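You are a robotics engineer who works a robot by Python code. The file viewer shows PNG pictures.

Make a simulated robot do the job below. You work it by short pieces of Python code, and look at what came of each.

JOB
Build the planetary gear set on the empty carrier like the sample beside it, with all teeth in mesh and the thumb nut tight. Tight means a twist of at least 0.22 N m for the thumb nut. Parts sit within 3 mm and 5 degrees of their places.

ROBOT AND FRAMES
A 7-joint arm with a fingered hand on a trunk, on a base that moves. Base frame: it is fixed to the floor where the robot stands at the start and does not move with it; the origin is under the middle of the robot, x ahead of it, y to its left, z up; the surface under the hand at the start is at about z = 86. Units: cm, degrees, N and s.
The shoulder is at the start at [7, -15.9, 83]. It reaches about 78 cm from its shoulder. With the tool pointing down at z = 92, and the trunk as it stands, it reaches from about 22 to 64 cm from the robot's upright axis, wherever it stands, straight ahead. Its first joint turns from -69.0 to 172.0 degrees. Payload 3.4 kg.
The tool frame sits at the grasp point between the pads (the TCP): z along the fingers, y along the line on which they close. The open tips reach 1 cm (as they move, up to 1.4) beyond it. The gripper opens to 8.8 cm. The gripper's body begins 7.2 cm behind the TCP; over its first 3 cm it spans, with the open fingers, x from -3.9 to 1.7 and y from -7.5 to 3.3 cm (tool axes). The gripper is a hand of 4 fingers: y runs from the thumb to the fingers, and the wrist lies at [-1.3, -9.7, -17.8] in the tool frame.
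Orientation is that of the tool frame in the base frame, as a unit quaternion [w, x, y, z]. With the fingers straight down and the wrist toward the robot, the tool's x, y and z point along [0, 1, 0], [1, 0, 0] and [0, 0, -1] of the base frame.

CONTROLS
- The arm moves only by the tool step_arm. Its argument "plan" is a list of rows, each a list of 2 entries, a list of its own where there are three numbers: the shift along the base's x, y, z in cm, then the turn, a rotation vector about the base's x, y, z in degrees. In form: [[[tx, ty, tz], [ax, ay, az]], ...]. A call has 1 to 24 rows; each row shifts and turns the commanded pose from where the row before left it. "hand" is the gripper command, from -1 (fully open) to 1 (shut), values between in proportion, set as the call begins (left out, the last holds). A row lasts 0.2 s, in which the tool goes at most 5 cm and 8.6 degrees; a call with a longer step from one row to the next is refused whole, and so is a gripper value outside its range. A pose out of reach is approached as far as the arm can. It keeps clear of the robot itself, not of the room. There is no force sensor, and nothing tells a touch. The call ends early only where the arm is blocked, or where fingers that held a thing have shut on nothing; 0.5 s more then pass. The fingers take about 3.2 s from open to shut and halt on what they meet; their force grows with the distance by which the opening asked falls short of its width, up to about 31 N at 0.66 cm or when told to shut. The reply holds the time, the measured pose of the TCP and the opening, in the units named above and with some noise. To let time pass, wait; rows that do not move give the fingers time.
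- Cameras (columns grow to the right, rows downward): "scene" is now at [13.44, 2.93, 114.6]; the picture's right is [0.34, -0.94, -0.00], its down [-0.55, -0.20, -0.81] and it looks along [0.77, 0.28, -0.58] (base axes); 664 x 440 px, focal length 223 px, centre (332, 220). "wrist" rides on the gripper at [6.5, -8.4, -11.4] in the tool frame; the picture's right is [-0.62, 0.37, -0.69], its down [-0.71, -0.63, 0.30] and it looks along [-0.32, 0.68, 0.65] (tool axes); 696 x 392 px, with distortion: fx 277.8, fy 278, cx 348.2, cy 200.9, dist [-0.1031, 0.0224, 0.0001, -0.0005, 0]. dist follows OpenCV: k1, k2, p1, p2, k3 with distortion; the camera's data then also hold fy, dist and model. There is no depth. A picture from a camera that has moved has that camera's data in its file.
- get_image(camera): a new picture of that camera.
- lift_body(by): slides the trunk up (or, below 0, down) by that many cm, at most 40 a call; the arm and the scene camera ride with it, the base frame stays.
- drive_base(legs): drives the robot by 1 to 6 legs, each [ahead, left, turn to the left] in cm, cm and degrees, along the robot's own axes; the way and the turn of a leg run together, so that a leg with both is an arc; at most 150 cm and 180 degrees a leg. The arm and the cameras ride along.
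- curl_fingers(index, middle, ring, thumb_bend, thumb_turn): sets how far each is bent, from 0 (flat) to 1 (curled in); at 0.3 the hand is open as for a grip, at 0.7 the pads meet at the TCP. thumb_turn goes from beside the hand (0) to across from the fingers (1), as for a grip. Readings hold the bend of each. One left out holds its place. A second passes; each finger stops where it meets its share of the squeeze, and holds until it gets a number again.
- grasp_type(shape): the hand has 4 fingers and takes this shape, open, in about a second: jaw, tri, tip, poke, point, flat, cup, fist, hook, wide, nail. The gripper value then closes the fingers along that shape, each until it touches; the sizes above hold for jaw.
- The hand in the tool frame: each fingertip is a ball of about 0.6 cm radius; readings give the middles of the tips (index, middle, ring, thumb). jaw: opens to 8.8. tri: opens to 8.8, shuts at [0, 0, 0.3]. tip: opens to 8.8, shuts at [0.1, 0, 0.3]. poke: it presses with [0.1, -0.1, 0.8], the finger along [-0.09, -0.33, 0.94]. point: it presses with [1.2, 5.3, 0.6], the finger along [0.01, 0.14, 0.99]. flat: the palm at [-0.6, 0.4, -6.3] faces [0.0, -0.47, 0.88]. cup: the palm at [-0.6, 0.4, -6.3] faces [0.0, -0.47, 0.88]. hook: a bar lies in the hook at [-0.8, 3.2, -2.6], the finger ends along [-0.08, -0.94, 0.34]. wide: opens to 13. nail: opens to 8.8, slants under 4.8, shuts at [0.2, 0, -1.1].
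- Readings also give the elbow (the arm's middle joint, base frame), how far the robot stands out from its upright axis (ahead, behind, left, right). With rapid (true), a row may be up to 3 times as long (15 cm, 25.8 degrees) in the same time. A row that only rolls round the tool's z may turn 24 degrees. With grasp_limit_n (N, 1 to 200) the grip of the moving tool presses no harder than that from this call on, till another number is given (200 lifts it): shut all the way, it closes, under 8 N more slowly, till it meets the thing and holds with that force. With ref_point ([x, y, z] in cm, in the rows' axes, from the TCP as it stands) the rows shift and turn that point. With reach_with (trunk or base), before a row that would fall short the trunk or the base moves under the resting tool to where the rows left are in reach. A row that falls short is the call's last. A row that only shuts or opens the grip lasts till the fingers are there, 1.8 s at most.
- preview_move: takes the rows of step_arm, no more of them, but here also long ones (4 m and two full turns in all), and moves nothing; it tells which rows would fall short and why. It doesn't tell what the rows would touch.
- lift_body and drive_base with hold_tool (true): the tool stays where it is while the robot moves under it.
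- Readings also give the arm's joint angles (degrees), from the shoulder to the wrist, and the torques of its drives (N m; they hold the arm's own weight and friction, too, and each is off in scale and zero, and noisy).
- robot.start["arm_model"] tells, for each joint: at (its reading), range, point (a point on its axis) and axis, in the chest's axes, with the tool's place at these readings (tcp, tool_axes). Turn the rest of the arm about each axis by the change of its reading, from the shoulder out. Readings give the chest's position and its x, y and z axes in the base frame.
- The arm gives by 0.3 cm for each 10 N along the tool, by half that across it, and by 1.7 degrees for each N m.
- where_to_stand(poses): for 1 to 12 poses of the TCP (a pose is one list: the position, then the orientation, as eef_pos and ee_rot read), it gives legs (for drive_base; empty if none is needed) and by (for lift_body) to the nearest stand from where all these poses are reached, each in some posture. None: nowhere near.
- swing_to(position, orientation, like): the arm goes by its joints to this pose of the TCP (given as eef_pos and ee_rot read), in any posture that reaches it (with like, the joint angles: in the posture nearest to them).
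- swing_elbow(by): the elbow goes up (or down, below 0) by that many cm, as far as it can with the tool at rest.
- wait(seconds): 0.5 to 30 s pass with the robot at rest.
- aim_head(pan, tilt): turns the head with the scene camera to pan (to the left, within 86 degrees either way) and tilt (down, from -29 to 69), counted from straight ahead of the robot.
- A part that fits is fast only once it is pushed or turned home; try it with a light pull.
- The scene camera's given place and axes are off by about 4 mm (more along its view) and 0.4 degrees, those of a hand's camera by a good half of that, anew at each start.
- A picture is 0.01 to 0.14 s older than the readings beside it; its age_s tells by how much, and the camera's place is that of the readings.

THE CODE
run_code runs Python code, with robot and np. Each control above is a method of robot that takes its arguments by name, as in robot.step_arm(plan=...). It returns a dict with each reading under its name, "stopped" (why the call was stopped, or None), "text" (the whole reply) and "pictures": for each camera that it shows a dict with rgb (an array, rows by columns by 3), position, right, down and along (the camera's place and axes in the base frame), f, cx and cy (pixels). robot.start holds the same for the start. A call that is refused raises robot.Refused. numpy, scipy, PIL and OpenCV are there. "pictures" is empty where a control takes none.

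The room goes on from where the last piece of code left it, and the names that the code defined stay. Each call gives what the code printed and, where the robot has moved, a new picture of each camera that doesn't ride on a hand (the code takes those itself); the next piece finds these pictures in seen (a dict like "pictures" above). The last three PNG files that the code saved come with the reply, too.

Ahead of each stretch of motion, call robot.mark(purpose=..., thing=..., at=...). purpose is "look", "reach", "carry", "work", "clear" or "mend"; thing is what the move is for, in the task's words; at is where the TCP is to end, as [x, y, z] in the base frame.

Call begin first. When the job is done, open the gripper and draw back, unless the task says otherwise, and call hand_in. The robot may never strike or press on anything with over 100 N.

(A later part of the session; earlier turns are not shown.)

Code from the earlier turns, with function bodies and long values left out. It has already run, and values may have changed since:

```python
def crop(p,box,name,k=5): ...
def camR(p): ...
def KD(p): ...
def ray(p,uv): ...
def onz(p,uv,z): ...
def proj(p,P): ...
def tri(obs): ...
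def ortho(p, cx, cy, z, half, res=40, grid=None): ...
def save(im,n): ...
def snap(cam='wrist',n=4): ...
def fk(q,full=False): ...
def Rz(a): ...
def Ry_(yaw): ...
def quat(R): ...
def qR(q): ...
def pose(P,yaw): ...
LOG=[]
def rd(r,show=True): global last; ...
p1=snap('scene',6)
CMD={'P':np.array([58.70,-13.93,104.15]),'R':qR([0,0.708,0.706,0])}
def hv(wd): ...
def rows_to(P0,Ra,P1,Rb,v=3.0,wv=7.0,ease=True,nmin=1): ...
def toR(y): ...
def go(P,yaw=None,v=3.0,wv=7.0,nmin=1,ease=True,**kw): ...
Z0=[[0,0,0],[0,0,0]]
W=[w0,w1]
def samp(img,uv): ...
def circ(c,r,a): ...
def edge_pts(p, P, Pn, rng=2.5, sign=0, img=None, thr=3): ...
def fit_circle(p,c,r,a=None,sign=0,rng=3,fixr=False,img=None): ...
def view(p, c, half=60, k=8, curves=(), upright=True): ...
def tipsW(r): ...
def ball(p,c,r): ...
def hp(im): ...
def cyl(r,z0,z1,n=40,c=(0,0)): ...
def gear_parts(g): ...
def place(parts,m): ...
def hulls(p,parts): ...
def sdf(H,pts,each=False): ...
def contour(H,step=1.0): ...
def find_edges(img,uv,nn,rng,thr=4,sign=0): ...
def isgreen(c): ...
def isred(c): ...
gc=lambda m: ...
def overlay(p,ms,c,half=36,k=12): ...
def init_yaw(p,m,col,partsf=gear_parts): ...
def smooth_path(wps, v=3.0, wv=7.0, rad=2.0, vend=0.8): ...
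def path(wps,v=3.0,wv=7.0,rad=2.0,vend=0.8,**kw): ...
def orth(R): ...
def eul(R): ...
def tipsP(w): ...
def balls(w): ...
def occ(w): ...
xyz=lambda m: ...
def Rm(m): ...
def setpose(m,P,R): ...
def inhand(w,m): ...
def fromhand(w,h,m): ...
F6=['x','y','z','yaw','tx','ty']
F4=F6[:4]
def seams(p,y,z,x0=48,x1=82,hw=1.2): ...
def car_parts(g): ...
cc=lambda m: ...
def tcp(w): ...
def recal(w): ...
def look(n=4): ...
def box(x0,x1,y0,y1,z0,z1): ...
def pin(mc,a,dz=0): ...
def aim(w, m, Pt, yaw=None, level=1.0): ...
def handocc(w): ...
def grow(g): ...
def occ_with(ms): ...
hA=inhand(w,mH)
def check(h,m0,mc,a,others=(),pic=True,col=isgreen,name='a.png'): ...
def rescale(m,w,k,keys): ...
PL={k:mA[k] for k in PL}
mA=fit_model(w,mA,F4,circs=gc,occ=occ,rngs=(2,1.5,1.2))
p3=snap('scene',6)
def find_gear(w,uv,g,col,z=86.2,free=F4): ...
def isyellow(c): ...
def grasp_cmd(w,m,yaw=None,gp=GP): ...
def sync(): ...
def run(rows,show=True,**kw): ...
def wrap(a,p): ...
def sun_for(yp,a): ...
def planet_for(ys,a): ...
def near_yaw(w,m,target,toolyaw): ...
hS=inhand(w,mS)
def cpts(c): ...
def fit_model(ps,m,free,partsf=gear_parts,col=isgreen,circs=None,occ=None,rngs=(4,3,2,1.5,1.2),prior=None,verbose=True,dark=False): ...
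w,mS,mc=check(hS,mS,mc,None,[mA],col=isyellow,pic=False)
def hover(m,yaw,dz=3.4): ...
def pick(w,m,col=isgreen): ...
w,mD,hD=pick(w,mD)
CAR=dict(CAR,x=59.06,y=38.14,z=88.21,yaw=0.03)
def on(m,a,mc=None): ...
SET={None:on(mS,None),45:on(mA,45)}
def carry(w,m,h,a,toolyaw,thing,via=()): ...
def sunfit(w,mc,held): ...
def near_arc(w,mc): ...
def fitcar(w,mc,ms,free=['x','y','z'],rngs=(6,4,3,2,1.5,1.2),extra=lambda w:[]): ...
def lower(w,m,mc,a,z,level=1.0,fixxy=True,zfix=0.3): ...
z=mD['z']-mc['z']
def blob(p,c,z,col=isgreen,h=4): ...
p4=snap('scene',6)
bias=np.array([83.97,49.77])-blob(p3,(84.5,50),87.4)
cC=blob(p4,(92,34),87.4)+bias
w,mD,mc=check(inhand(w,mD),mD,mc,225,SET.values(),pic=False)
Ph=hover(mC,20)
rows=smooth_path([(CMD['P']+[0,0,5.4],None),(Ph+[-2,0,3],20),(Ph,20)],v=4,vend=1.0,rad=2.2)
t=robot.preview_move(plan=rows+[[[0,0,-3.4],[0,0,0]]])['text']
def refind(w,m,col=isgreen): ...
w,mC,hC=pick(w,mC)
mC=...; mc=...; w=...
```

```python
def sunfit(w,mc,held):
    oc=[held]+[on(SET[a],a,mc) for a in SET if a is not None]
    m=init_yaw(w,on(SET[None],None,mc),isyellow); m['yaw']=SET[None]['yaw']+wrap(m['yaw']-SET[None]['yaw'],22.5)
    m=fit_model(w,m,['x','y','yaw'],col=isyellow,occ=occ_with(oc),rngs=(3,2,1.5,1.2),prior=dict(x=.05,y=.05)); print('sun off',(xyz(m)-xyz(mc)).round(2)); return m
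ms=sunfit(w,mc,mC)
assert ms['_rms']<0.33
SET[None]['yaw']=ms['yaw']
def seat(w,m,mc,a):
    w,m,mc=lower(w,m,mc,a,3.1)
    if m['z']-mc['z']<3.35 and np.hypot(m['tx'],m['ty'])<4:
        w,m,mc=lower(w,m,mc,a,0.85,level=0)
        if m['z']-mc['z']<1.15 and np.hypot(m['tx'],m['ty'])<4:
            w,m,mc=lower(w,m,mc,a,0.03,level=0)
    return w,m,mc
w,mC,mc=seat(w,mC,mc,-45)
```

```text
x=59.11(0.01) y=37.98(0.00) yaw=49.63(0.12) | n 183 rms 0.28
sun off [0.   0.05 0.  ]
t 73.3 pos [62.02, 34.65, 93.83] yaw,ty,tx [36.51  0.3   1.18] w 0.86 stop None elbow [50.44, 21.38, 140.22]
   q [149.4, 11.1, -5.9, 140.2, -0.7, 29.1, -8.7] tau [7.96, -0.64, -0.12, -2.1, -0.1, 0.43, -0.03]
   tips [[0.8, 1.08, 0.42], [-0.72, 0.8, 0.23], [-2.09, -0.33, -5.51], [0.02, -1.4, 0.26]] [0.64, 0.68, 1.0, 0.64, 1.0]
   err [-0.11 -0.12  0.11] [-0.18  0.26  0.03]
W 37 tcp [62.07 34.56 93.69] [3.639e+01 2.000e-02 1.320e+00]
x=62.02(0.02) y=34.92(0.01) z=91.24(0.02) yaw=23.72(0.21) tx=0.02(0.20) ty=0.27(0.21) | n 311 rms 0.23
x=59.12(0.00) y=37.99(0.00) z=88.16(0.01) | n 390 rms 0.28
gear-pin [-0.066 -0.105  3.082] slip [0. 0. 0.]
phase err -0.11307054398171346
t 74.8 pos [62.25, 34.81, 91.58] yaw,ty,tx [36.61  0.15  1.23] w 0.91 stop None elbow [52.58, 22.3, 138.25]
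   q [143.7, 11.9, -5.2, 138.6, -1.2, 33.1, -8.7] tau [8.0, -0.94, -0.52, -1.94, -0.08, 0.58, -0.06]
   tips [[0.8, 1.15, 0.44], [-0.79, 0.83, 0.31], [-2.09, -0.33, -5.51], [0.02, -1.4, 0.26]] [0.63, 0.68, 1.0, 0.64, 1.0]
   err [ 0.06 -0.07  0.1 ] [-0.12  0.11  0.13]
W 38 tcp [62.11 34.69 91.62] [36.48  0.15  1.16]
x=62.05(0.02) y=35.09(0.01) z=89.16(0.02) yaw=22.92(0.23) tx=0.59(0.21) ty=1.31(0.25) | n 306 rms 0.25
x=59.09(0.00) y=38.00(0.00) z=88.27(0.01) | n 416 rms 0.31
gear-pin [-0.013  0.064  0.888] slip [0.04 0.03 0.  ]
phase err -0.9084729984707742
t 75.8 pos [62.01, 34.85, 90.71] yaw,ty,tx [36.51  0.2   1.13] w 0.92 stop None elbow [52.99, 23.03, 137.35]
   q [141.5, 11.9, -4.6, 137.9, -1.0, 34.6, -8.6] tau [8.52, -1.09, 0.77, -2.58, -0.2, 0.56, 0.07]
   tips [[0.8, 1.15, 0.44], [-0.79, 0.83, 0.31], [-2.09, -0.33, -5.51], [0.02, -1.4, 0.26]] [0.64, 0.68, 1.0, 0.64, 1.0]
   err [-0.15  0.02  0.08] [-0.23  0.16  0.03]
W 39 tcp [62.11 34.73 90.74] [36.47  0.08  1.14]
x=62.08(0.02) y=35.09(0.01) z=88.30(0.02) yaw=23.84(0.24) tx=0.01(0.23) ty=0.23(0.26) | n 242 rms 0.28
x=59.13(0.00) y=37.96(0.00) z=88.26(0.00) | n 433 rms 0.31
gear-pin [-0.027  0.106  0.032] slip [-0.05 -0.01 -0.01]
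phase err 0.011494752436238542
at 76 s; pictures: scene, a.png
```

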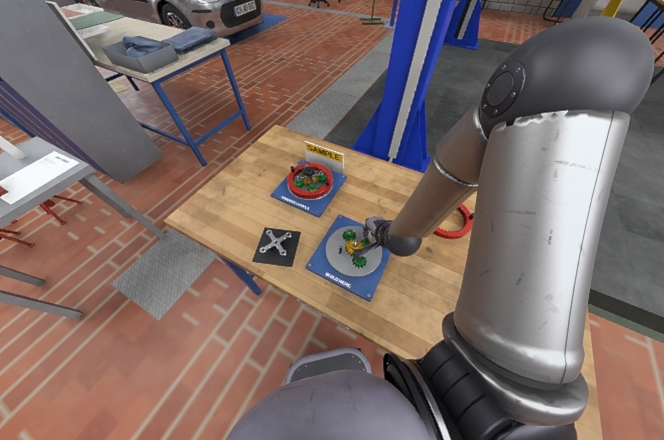

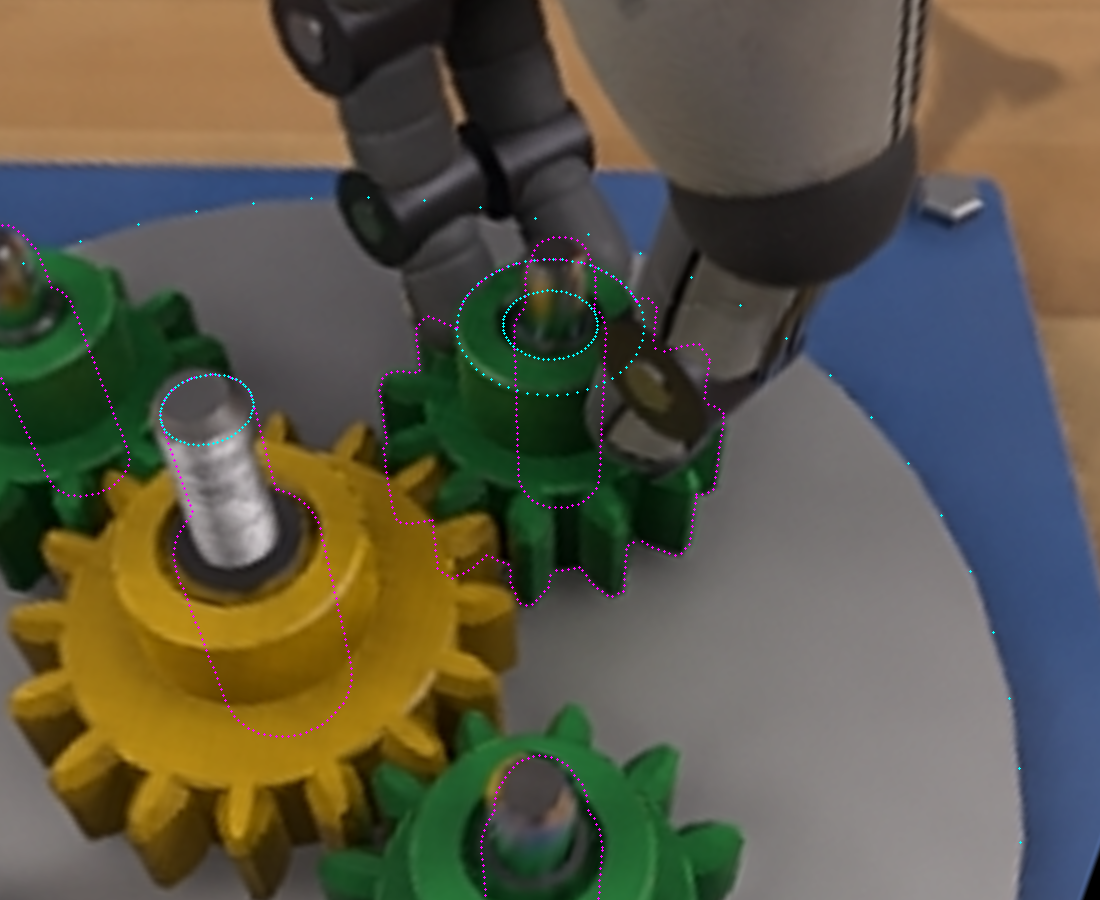

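```python
robot.mark(purpose='clear',thing='third planet gear',at=(CMD['P']+[0,0,5]).tolist())
r=run([Z0],hand=hv(3.3))
w,mC,mc=check(inhand(w,mC),mC,mc,-45,SET.values(),pic=False); SET[-45]=on(mC,-45); ms=sunfit(w,mc,mC); SET[None]['yaw']=ms['yaw']
mB=find_gear(W[1],(317,145),PL,isgreen)
Ph=hover(dict(mB,z=86.2),-18)
rows=smooth_path([(CMD['P']+[0,0,5.2],None),([69,25,96],18),(Ph+[-1,2,3],-18),(Ph,-18)],v=4.4,vend=1.0,rad=2.2)
t=robot.preview_move(plan=rows+[[[0,0,-3.4],[0,0,0]]])['text'];print(len(rows),t)
if t.startswith('every'):
    robot.mark(purpose='reach',thing='fourth planet gear',at=(Ph-[0,0,3.4]).tolist())
    r=run(rows)
    w=look(); crop(w,(0,0,696,392),'w.png',2); mB=refind(w,dict(mB,z=86.2))
```

```text
t 77.3 pos [62.0, 34.9, 90.73] yaw,ty,tx [36.51  0.2   1.13] w 3.31 stop None elbow [52.99, 23.03, 137.35]
   q [141.5, 11.9, -4.6, 137.9, -1.0, 34.6, -8.6] tau [8.81, -1.07, 0.04, -1.9, -0.09, 0.34, 0.04]
   tips [[0.78, 2.2, 0.33], [-0.67, 2.17, 0.35], [-2.13, -0.54, -4.73], [-0.1, -2.4, 0.32]] [0.55, 0.55, 0.95, 0.55, 1.0]
   err [-0.16  0.07  0.1 ] [-0.23  0.16  0.03]
W 40 tcp [62.1  34.79 90.76] [36.5   0.06  1.17]
x=62.10(0.02) y=35.09(0.01) z=88.26(0.02) yaw=24.66(0.17) tx=-0.05(0.18) ty=-0.24(0.20) | n 277 rms 0.22
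x=59.14(0.00) y=37.95(0.00) z=88.26(0.00) | n 431 rms 0.31
gear-pin [-0.009  0.107 -0.003] slip [-0.06 -0.01  0.05]
x=59.16(0.00) y=38.01(0.00) yaw=49.60(0.13) | n 131 rms 0.24
sun off [0.02 0.06 0.  ]
x=80.84(0.15) y=-11.98(0.02) z=86.09(0.13) yaw=8.32(0.57) | n 151 rms 0.16
17 every row is in reach
fingertips at the last pose, as now bent (base frame): [[82.8, -12.1, 88.4], [82.4, -13.5, 88.4], [79.3, -14.0, 93.4], [78.2, -11.5, 88.4]]
t 81.2 pos [80.41, -12.34, 92.08] yaw,ty,tx [-17.82  -0.03   0.16] w 3.29 stop None elbow [55.56, 3.17, 131.59]
   q [152.1, 49.5, -64.5, 88.2, -90.8, 15.8, 82.5] tau [4.07, -10.03, -0.92, -4.66, 0.1, 0.09, -0.03]
   tips [[0.78, 2.2, 0.33], [-0.67, 2.17, 0.35], [-2.13, -0.54, -4.73], [-0.1, -2.4, 0.32]] [0.55, 0.55, 0.95, 0.55, 1.0]
   err [-0.14 -0.3   0.02] [ 0.16 -0.03  0.18]
W 41 tcp [ 80.35 -12.34  92.04] [-17.8   -0.06  -0.04]
x=80.66(0.01) y=-11.89(0.01) z=86.11(0.03) yaw=8.47(0.14) | n 352 rms 0.23
[0.51883361 0.14932133 5.92984297]
at 81 s; pictures: scene, w.png, a.png
```

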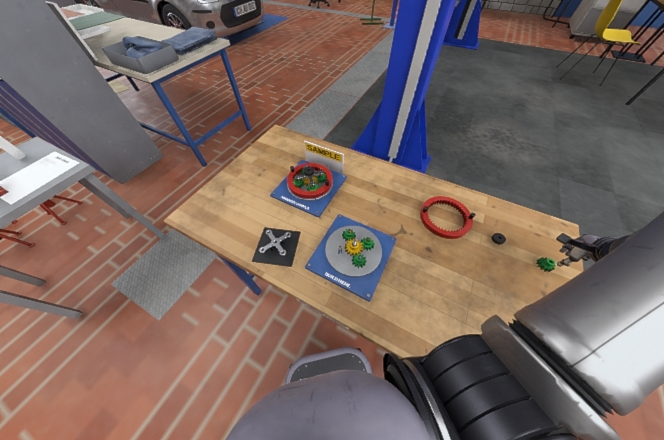

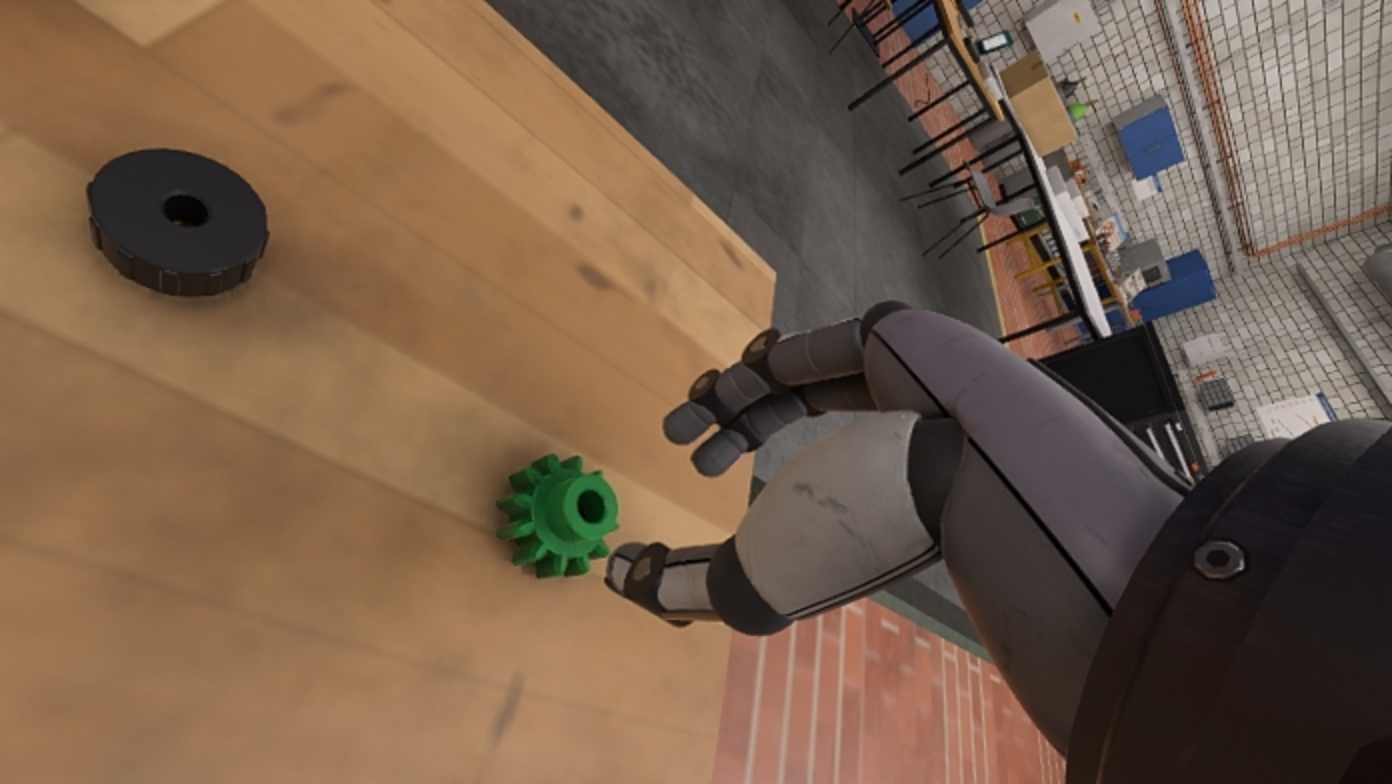

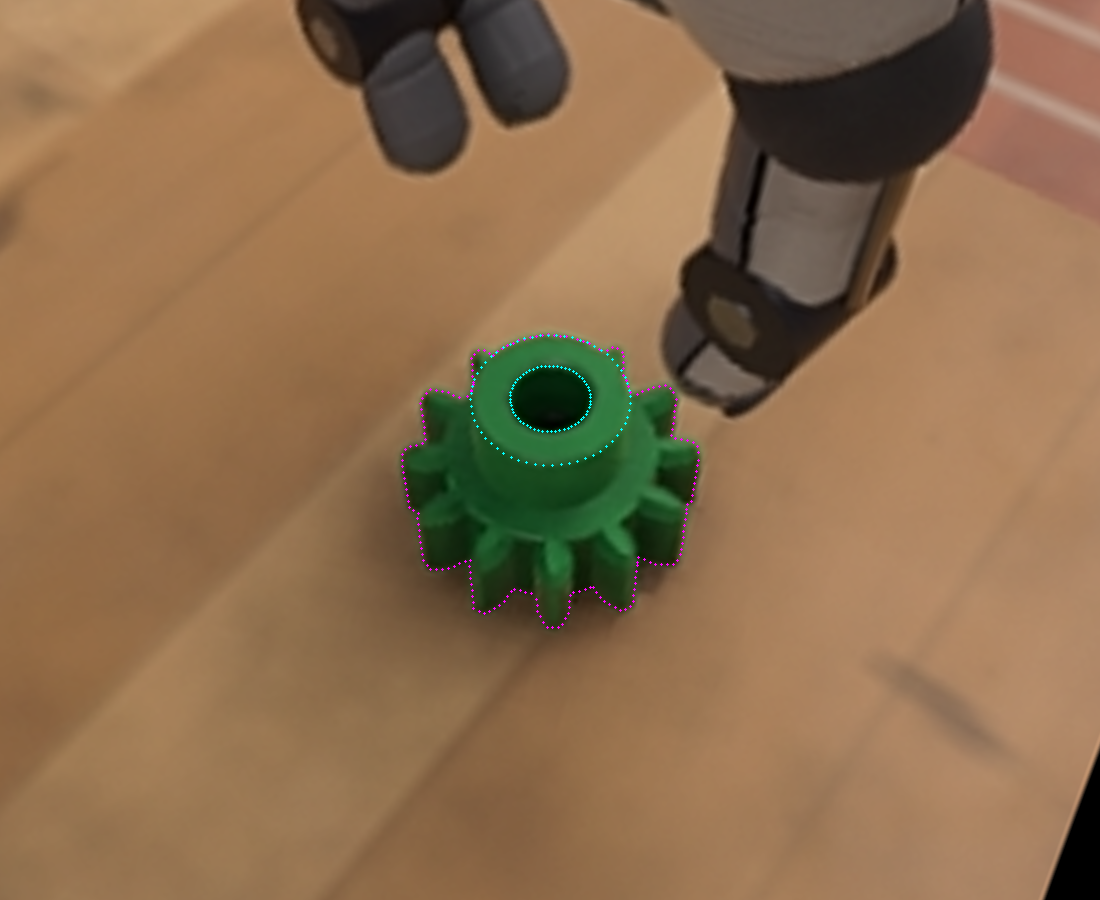

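```python
wN=w
w,mB,hB=pick(w,mB)
if 0.7<last['width']<2.0 and mB['_rms']<0.3:
    n0=len(LOG)
    carry(w,mB,hB,135,55,'fourth planet gear',via=[([73,19,97],14)])
    if len(LOG)>n0:
        w,mB,mc=check(hB,mB,CAR,135,SET.values(),name='b.png'); ms=sunfit(w,mc,mB); print('phase err',wrap(mB['yaw']-planet_for(ms['yaw'],135),30))
```

```text
W 42 tcp [ 80.61 -11.82  88.62] [-17.84  -0.12  -0.02]
x=80.72(0.01) y=-11.87(0.01) z=86.20(0.02) yaw=8.42(0.15) | n 341 rms 0.22
in tool [-0.02002235  0.11462755  2.42377722]
t 84.5 pos [80.67, -11.83, 88.59] yaw,ty,tx [-17.82  -0.09   0.07] w 1.15 stop None elbow [56.71, 3.0, 128.88]
   q [146.3, 53.5, -59.5, 86.2, -77.4, 15.5, 69.9] tau [4.39, -9.87, -1.5, -4.09, 0.15, 0.17, -0.02]
   tips [[0.75, 1.14, 0.26], [-0.74, 1.22, 0.26], [-2.11, -0.63, -4.99], [-0.02, -1.23, 0.28]] [0.64, 0.64, 0.99, 0.65, 1.0]
   err [ 0.1  -0.17  0.  ] [ 0.07 -0.09  0.18]
W 43 tcp [ 80.62 -11.83  88.62] [-17.87  -0.13  -0.02]
x=80.88(0.01) y=-11.88(0.01) z=86.24(0.02) yaw=6.10(0.24) tx=0.34(0.21) ty=0.52(0.24) | n 288 rms 0.23
in tool [0.03588499 0.25834033 2.37653068]
[55.92453033 41.01108121 94.90573777] [59.77 -0.44  0.44]
22 would fall short: row 15, 16 (row 15: joint 4 at its end (1 is at the shoulder); short by 3.5 cm and 3.0 degrees; another posture of the arm reaches the last pose; with reach_with the robot looks for
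at 85 s; pictures: scene, a.png
```

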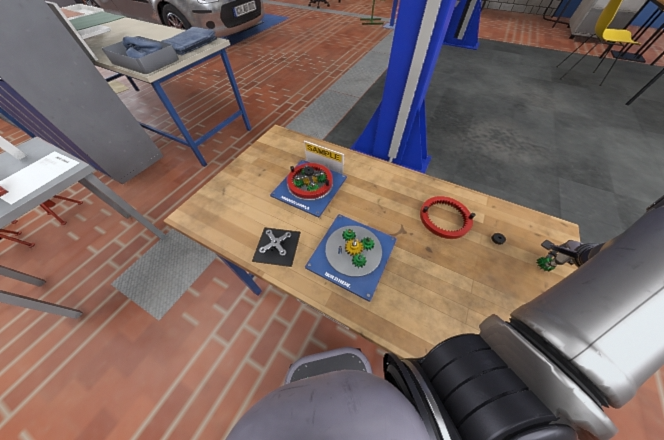

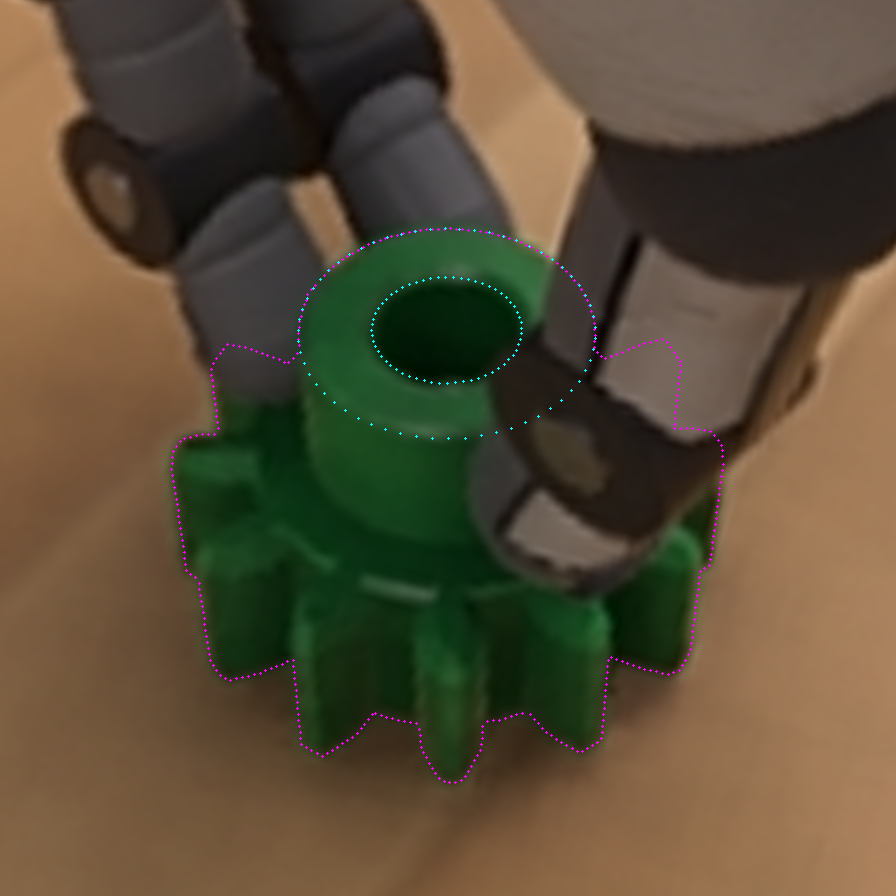

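```python
yp=near_yaw(w,mB,planet_for(SET[None]['yaw'],135),55); Pn,Rn=aim(w,mB,pin(CAR,135,4.35),yp)
for via in ([([75,17,96],12),([66,35,96.7],45)],[([76,19,96],12),([67,37,96.7],48)]):
    rows=smooth_path([(CMD['P']+[0,0,4],None)]+via+[(np.r_[Pn[:2],96.7],Rn),(Pn,Rn)],v=4.0,vend=.9,rad=2.0)
    t=robot.preview_move(plan=rows[:24])['text'];print(len(rows),t[:300])
    if t.startswith('every'): break
if t.startswith('every'):
    robot.mark(purpose='carry',thing='fourth planet gear',at=(Pn-[0,0,4.35]).tolist())
    run(rows)
    w,mB,mc=check(hB,mB,CAR,135,SET.values(),name='b.png'); ms=sunfit(w,mc,mB); print('phase err',wrap(mB['yaw']-planet_for(ms['yaw'],135),30))
    crop(w,(0,0,696,392),'w.png',2)
```

```text
20 every row is in reach
fingertips at the last pose, as now bent (base frame): [[55.8, 42.3, 94.7], [57.1, 41.6, 94.7], [57.3, 39.3, 100.1], [55.2, 39.8, 94.7]]
t 89.2 pos [55.87, 40.98, 94.88] yaw,ty,tx [59.98 -0.59  0.43] w 1.25 stop None elbow [42.3, 29.31, 140.74]
   q [151.8, -11.5, 0.3, 140.7, -32.5, 31.8, 22.9] tau [7.54, 1.15, -1.44, -2.39, 0.09, 0.54, 0.08]
   tips [[0.75, 1.14, 0.26], [-0.7, 1.17, 0.34], [-2.08, -0.35, -5.45], [-0.09, -1.3, 0.24]] [0.65, 0.64, 1.0, 0.64, 1.0]
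   err [-0.05 -0.03 -0.03] [-0.01 -0.15  0.21]
W 44 tcp [55.77 40.86 94.95] [59.81 -0.62  0.35]
x=55.83(0.01) y=41.11(0.01) z=92.57(0.02) yaw=86.77(0.23) tx=0.99(0.22) ty=1.91(0.23) | n 302 rms 0.22
x=58.89(0.02) y=38.07(0.01) z=88.25(0.03) | n 76 rms 0.23
gear-pin [-0.083  0.069  4.322] slip [ 0.05 -0.04  0.  ]
x=58.92(0.01) y=38.07(0.01) yaw=49.49(0.39) | n 48 rms 0.25
sun off [ 0.03 -0.    0.  ]
phase err 2.755691764487665
at 89 s; pictures: scene, b.png, w.png
```

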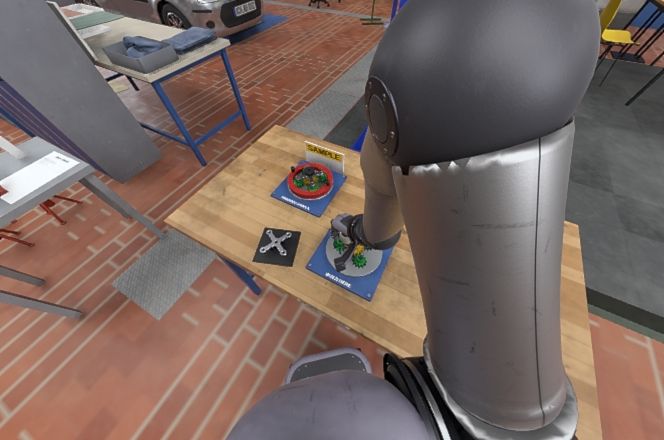

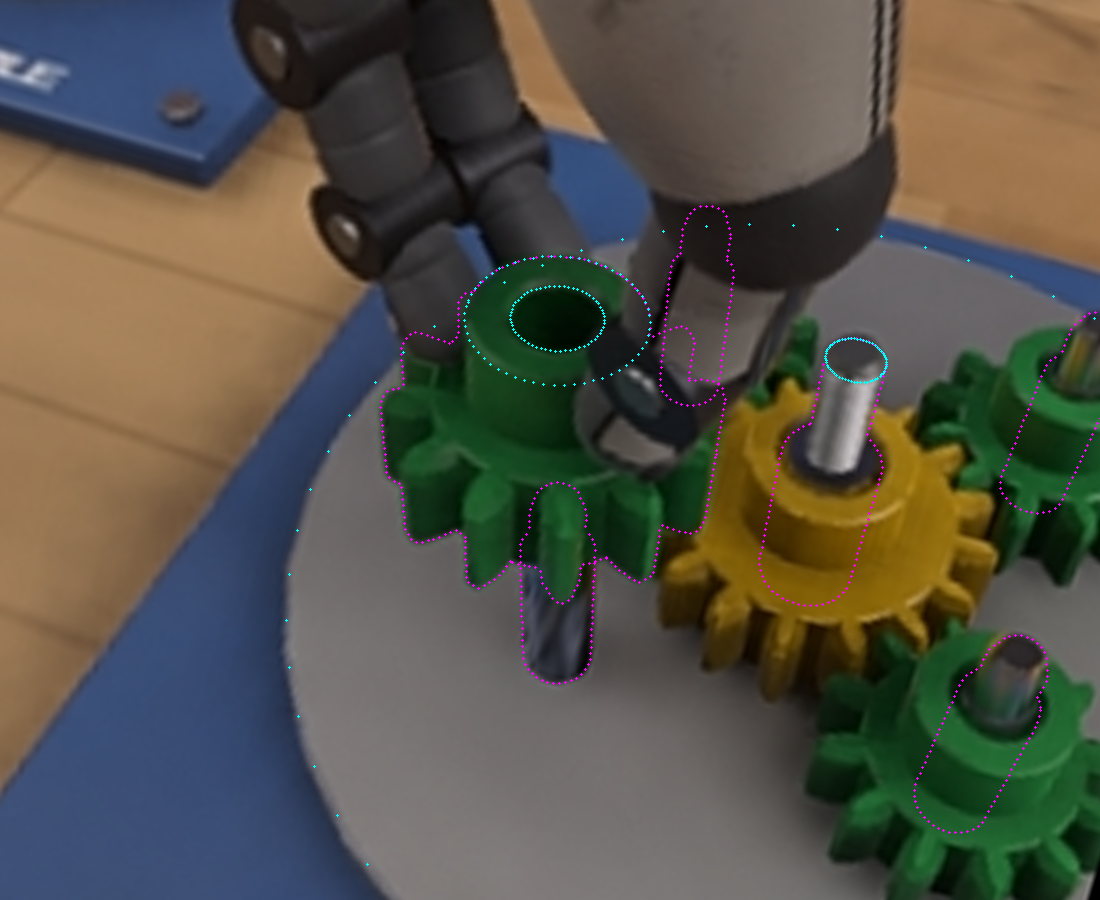

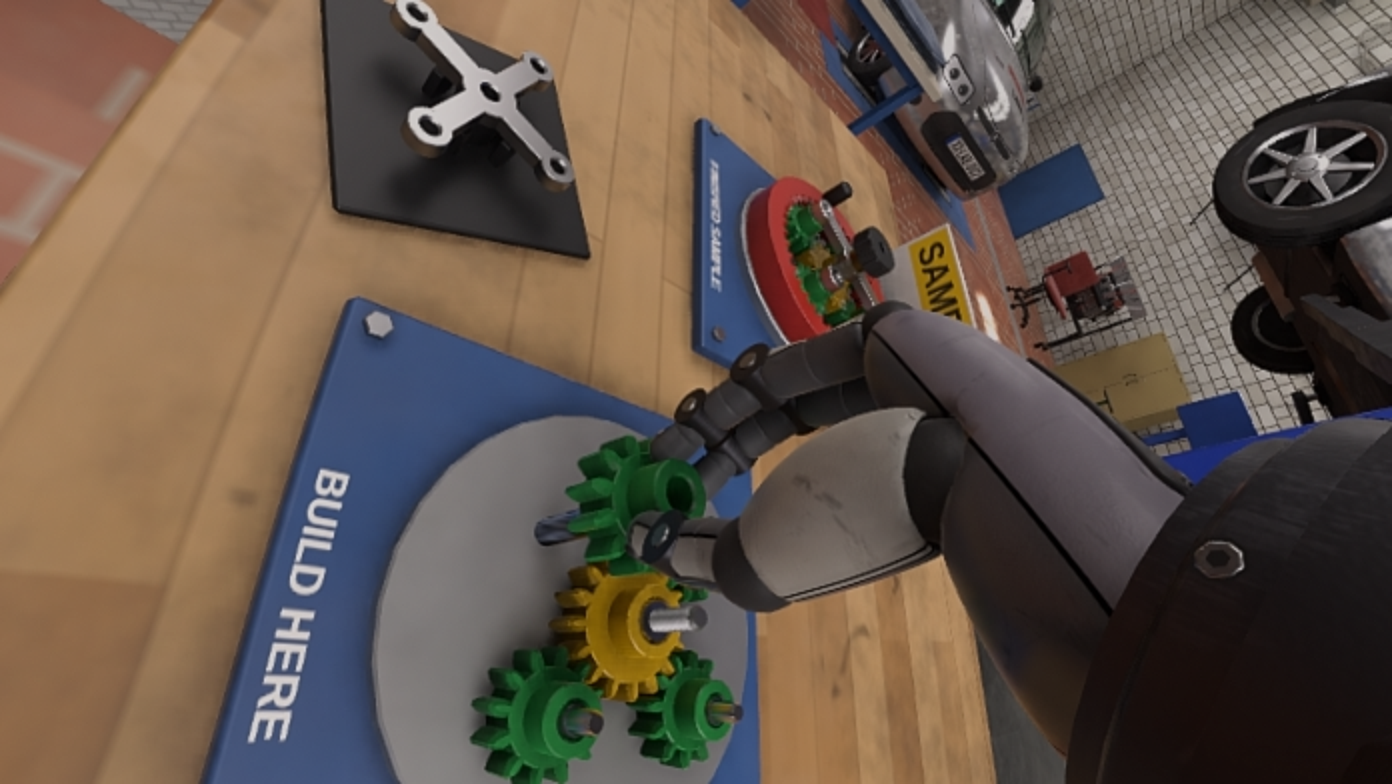

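```python
def isblue(c): return (c[...,2]>1.45*c[...,0])&(c[...,2]>1.15*c[...,1])
def plate_parts(g):
    r=g['pr'];pts=[]
    for x in(g['px0']+r,g['px1']-r):
        for y in(g['py0']+r,g['py1']-r): pts+=[cyl(r,g['pz0'],g['pz1']-g['pc'],12,(x,y)),cyl(r-g['pc'],g['pz1'],g['pz1'],12,(x,y))]
    return [np.vstack(pts)]
PT_=dict(px0=-11.0,px1=9.9,py0=-9.9,py1=9.9,pz0=-2.0,pz1=-0.8,pr=.3,pc=.08)
def shifted(w,mc): q=dict(w); q['position']=w['position']-xyz(mc); q['T']=(w['T'][0]-xyz(mc),w['T'][1]); return q
REF={}
for i,hh,mm,oth in[(10,hA,mA,[]),(11,hA,mA,[]),(14,hA,mA,[]),(20,hS,mS,[SET[45]]),(23,hS,mS,[SET[45]]),(28,hD,mD,[SET[45],SET[None]]),(31,hD,mD,[SET[45],SET[None]])]:
    REF[i]=fitcar(W[i],CAR,[fromhand(W[i],hh,mm)]+oth)
def disc_occ(mc): return lambda w:handocc(w)+hulls(w,place([cyl(mc['Rd']+.25,-.8,0,36),cyl(6.4,0,4.8,24)],mc))+hulls(w,[cyl(3,-2.8,.5,16)+tcp(w)[0]])
c0=dict(CAR,x=0,y=0,z=0)
mp=fit_model([shifted(W[i],REF[i]) for i in REF],dict(c0,**PT_),['px0','px1','py0','py1','pz0','pz1'],partsf=plate_parts,col=isblue,occ=disc_occ(c0),rngs=(6,4,3,2,1.5,1.2))
PT_={k:mp[k] for k in PT_}
def fitplate(w,mc,extra=lambda w:[],rngs=(6,4,3,2,1.5,1.2)):
    return fit_model(w,dict(mc,**PT_,yaw=.03) if 'px0' not in mc else dict(mc,yaw=.03),['x','y','z'],partsf=plate_parts,col=isblue,occ=lambda w:disc_occ(mc)(w)+extra(w),rngs=rngs,prior=dict(x=.3,y=.3,z=.3))
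for i in REF: print(i,(xyz(fitplate(W[i],CAR))-xyz(REF[i])).round(3))
mp=fitplate(w,CAR); print(xyz(mB)-pin(mp,135))
for a in(225,-45): g=fit_model(w,on(SET[a],a,mp),F4,circs=lambda m:[(m['rh'],m['H'])],occ=occ_with([mB])); print(a,(xyz(g)-pin(mp,a)).round(3))
```

```text
x=59.19(0.00) y=38.09(0.00) z=88.24(0.01) | n 665 rms 0.22
x=59.14(0.00) y=38.05(0.00) z=88.22(0.01) | n 576 rms 0.27
x=59.06(0.00) y=38.15(0.00) z=88.21(0.01) | n 438 rms 0.24
x=59.01(0.00) y=38.15(0.00) z=88.19(0.01) | n 460 rms 0.24
x=59.00(0.00) y=38.14(0.01) z=88.21(0.01) | n 350 rms 0.24
x=58.95(0.01) y=38.13(0.01) z=88.29(0.01) | n 208 rms 0.25
x=58.93(0.01) y=38.05(0.01) z=88.27(0.01) | n 137 rms 0.26
px0=-11.17(0.00) px1=9.90(0.01) py0=-9.86(0.00) py1=9.89(0.00) pz0=-6.22(0.06) pz1=-0.97(0.01) | n 2062 rms 0.32
x=59.44(0.15) y=38.24(0.08) z=87.83(0.22) | n 370 rms 0.20
10 [ 0.247  0.155 -0.406]
x=60.00(0.03) y=38.42(0.01) z=87.31(0.03) | n 343 rms 0.26
11 [ 0.854  0.366 -0.917]
x=60.57(0.01) y=38.77(0.01) z=86.97(0.02) | n 350 rms 0.34
14 [ 1.509  0.62  -1.235]
x=59.06(0.00) y=38.14(0.00) z=88.19(0.01) | n 381 rms 0.35
20 [ 0.046 -0.006  0.008]
x=59.03(0.00) y=38.15(0.00) z=88.28(0.01) | n 166 rms 0.27
23 [0.031 0.012 0.065]
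x=58.89(0.00) y=38.03(0.00) z=88.41(0.01) | n 441 rms 0.30
28 [-0.061 -0.101  0.112]
x=58.86(0.00) y=38.05(0.00) z=88.35(0.01) | n 281 rms 0.27
31 [-0.074  0.001  0.083]
x=59.06(0.05) y=38.11(0.15) z=88.09(0.26) | n 141 rms 0.16
[-0.25144818  0.0231395   4.48100989]
x=55.94(0.02) y=35.12(0.00) z=88.19(0.03) yaw=80.83(0.13) | n 298 rms 0.22
225 [-0.148 -0.023  0.094]
x=61.88(0.07) y=35.15(0.02) z=88.19(0.07) yaw=24.34(0.33) | n 135 rms 0.20
-45 [-0.144  0.002  0.096]
at 89 s; pictures: none, as the robot has not moved
```

```python
hubc=lambda m:[(m['rh'],m['H'])]
def fitset(w,mc,which,extra,update=False):
    est=[];wt=[]
    for a in which:
        g=fit_model(w,on(SET[a],a,mc),F4,col=isyellow if a is None else isgreen,circs=hubc,occ=extra,rngs=(5,4,3,2,1.5,1.2),prior=dict(x=.15,y=.15,z=.15),verbose=False)
        d=xyz(g)-(xyz(mc) if a is None else pin(mc,a)); print('   ref',a,(xyz(mc)+d).round(2),'yaw %.1f n %d rms %.2f'%(g['yaw'],g['_n'],g['_rms']))
        if g['_n']>90 and g['_rms']<0.31:
            est.append(d);wt.append(g['_n'])
            if update: SET[a]['yaw']=g['yaw']
    P=xyz(mc)+np.average(est,0,wt); return dict(mc,x=P[0],y=P[1],z=P[2])
def check(h,m0,mc,a,others=(),pic=True,col=isgreen,name='a.png'):
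    w=look()
    m=fit_model(w,fromhand(w,h,m0),F6,col=col,circs=gc,occ=occ,rngs=(4,3,2,1.5,1.2))
    c=fitset(w,mc,(225,-45),occ_with([m])); t=pin(c,a)
    print('gear-pin',(xyz(m)-t).round(3),'slip',(inhand(w,m)[0]-h[0]).round(2))
    if pic: save(overlay(w,[(c,car_parts,cc),(m,gear_parts,gc)],xyz(m)+[0,0,.5],(110,90),5),name)
    return w,m,c
mc=dict(mc,x=58.90,y=38.09,z=88.22)
w44=w
w,mB,mc=seat(w,mB,mc,135)
```

```text
t 90.5 pos [55.74, 41.05, 93.77] yaw,ty,tx [56.99 -2.64 -0.78] w 1.26 stop None elbow [43.1, 30.41, 139.82]
   q [149.3, -12.5, 2.9, 140.9, -19.2, 32.6, 14.0] tau [7.87, 1.97, -0.97, -2.72, 0.0, 0.54, 0.0]
   tips [[0.75, 1.14, 0.26], [-0.7, 1.17, 0.34], [-2.08, -0.35, -5.45], [-0.09, -1.3, 0.24]] [0.65, 0.64, 1.0, 0.64, 1.0]
   err [-0.19  0.04  0.12] [-0.12 -0.32  0.14]
W 45 tcp [55.88 40.97 93.82] [56.97 -2.71 -0.71]
x=56.06(0.02) y=41.18(0.01) z=91.44(0.02) yaw=83.78(0.25) tx=0.10(0.23) ty=-0.22(0.25) | n 287 rms 0.25
   ref 225 [59.09 38.2  88.33] yaw 81.0 n 290 rms 0.23
   ref -45 [59.09 38.23 88.35] yaw 24.3 n 101 rms 0.22
gear-pin [-6.000e-02  3.000e-03  3.098e+00] slip [-0.    0.01  0.01]
phase err -0.08599037240719554
t 92.0 pos [55.93, 40.77, 91.52] yaw,ty,tx [56.99 -2.64 -0.78] w 1.08 stop None elbow [44.95, 31.37, 138.09]
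   q [143.4, -11.2, 2.6, 139.5, -15.2, 36.2, 8.7] tau [8.77, 1.57, -1.11, -1.83, 0.1, 0.52, -0.04]
   tips [[0.75, 1.14, 0.26], [-0.7, 1.17, 0.34], [-2.08, -0.35, -5.45], [0.09, -1.3, 0.28]] [0.65, 0.64, 1.0, 0.66, 1.0]
   err [-0.06 -0.24  0.12] [-0.12 -0.32  0.14]
W 46 tcp [55.82 40.86 91.43] [56.9  -2.69 -0.81]
x=55.95(0.02) y=41.15(0.01) z=89.04(0.02) yaw=80.87(0.20) tx=0.78(0.22) ty=0.03(0.22) | n 314 rms 0.26
   ref 225 [58.89 38.2  88.23] yaw 80.9 n 320 rms 0.24
   ref -45 [58.96 38.2  88.21] yaw 23.7 n 71 rms 0.22
gear-pin [ 0.031 -0.021  0.803] slip [0.09 0.04 0.01]
phase err -2.9972850984007664
t 93.1 pos [55.88, 40.86, 90.7] yaw,ty,tx [56.99 -2.64 -0.78] w 1.07 stop None elbow [46.46, 31.31, 137.21]
   q [141.4, -9.2, 3.4, 138.8, -12.3, 36.8, 4.4] tau [9.5, 1.96, -0.24, -1.64, -0.04, 0.46, -0.02]
   tips [[0.75, 1.14, 0.26], [-0.7, 1.17, 0.34], [-2.08, -0.35, -5.45], [0.09, -1.3, 0.28]] [0.65, 0.64, 1.0, 0.66, 1.0]
   err [-0.08 -0.2   0.07] [-0.12 -0.32  0.14]
W 47 tcp [55.85 40.88 90.67] [56.88 -2.68 -0.72]
x=56.02(0.02) y=41.13(0.01) z=88.24(0.02) yaw=81.53(0.23) tx=0.66(0.24) ty=-0.53(0.26) | n 267 rms 0.26
   ref 225 [58.95 38.15 88.25] yaw 80.8 n 289 rms 0.22
   ref -45 [58.96 38.17 88.29] yaw 22.5 n 50 rms 0.16
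gear-pin [ 0.043  0.017 -0.009] slip [-0.06 -0.    0.03]
phase err -2.337555092665525
at 93 s; pictures: scene, a.png
```

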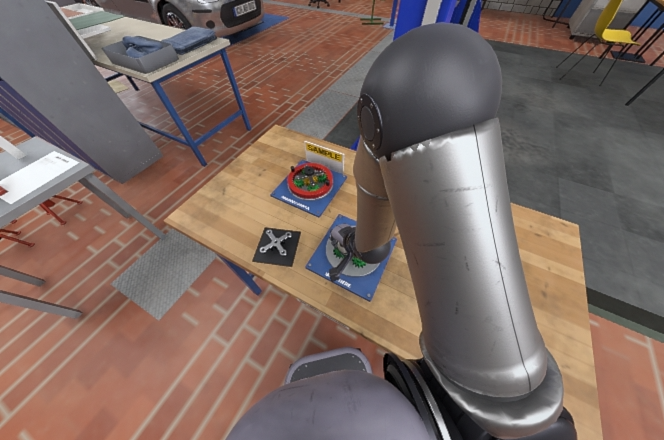

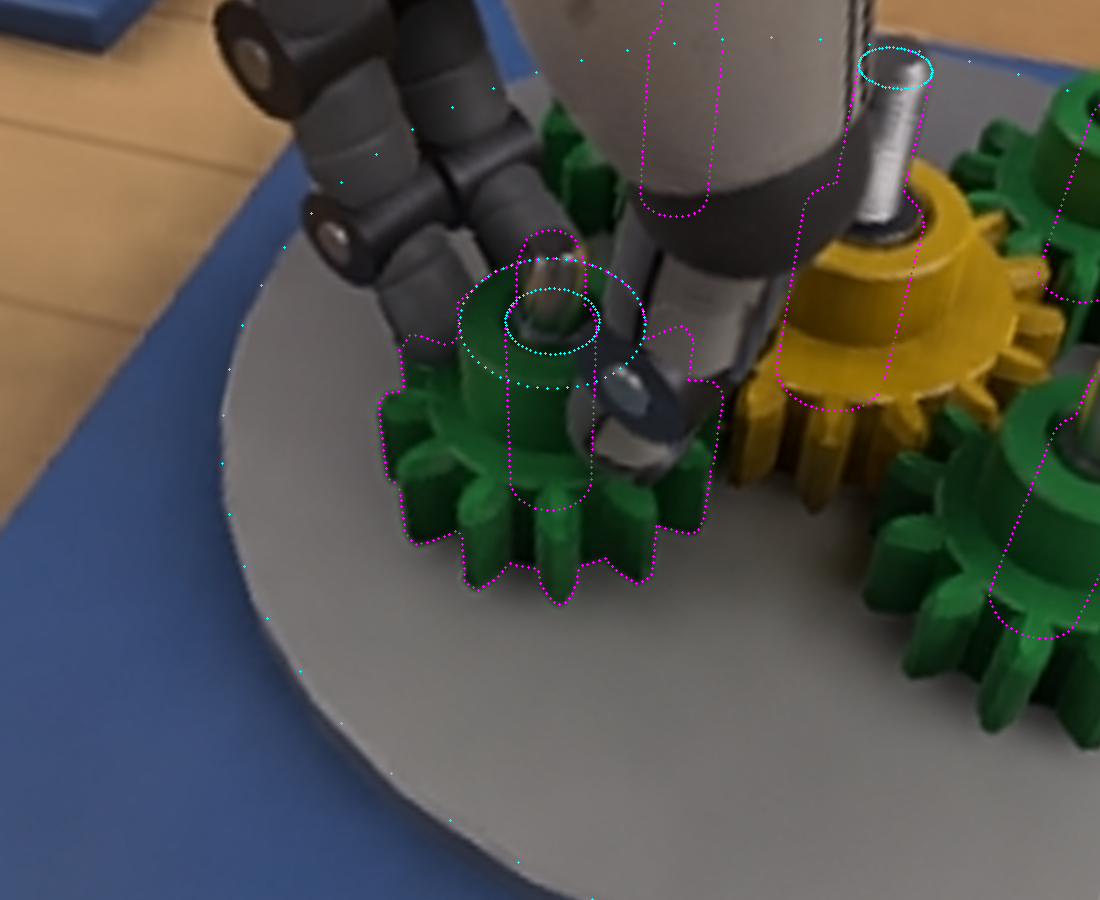

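```python
robot.mark(purpose='clear',thing='fourth planet gear',at=(CMD['P']+[0,0,5]).tolist())
r=run([Z0],hand=hv(3.1))
w,mB,mc=check(inhand(w,mB),mB,mc,135,SET.values(),pic=False); SET[135]=on(mB,135)
def ring_parts(g):
    return [cyl(g['Ro'],0,g['Hr'],72)]+[cyl(g['rq'],g['Hr'],g['Hq'],20,(sg*g['Rq'],0)) for sg in(1,-1)]
rc_=lambda m:[(m['Ro'],m['Hr'])]+[(m['rq'],m['Hq'],(sg*m['Rq'],0)) for sg in(1,-1)]
RI=dict(Ro=7.75,Hr=2.0,rq=.6,Rq=7.1,Hq=4.0,N=40)
p5=snap('scene',6)
a=ortho(W[10],76.4,63.3,90.25,10,32,1); b=ortho(W[10],76.4,63.3,92.25,10,32,1); save(np.hstack([a,b]),'a.png')
save(np.vstack([np.hstack([ortho(q,84.5,16.7,88.2,10,28,1) for q in (p5,p1)]),np.hstack([ortho(q,84.5,16.7,88.2,10,28,1) for q in (W[1],W[10])])]),'b.png')
save(view(w44,[76.4,63.3,91],(70,45),9)['rgb'],'c.png')
```

```text
t 94.6 pos [55.86, 40.87, 90.71] yaw,ty,tx [56.99 -2.64 -0.78] w 3.14 stop None elbow [46.46, 31.31, 137.21]
   q [141.4, -9.2, 3.4, 138.9, -12.3, 36.8, 4.4] tau [8.52, 1.46, -0.71, -1.9, 0.0, 0.4, -0.01]
   tips [[0.75, 2.1, 0.31], [-0.68, 2.18, 0.34], [-2.15, -0.66, -4.68], [0.0, -2.29, 0.26]] [0.57, 0.56, 0.95, 0.56, 1.0]
   err [-0.1  -0.19  0.08] [-0.12 -0.32  0.14]
W 48 tcp [55.83 40.89 90.68] [56.89 -2.69 -0.72]
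x=55.99(0.02) y=41.10(0.01) z=88.25(0.02) yaw=83.03(0.19) tx=0.02(0.19) ty=-0.28(0.22) | n 291 rms 0.26
   ref 225 [58.96 38.14 88.25] yaw 80.8 n 255 rms 0.22
   ref -45 [59.01 38.16 88.26] yaw 22.7 n 49 rms 0.16
gear-pin [ 0.005 -0.01   0.002] slip [-0.01 -0.04 -0.  ]
at 95 s; pictures: scene, a.png, b.png, c.png
```

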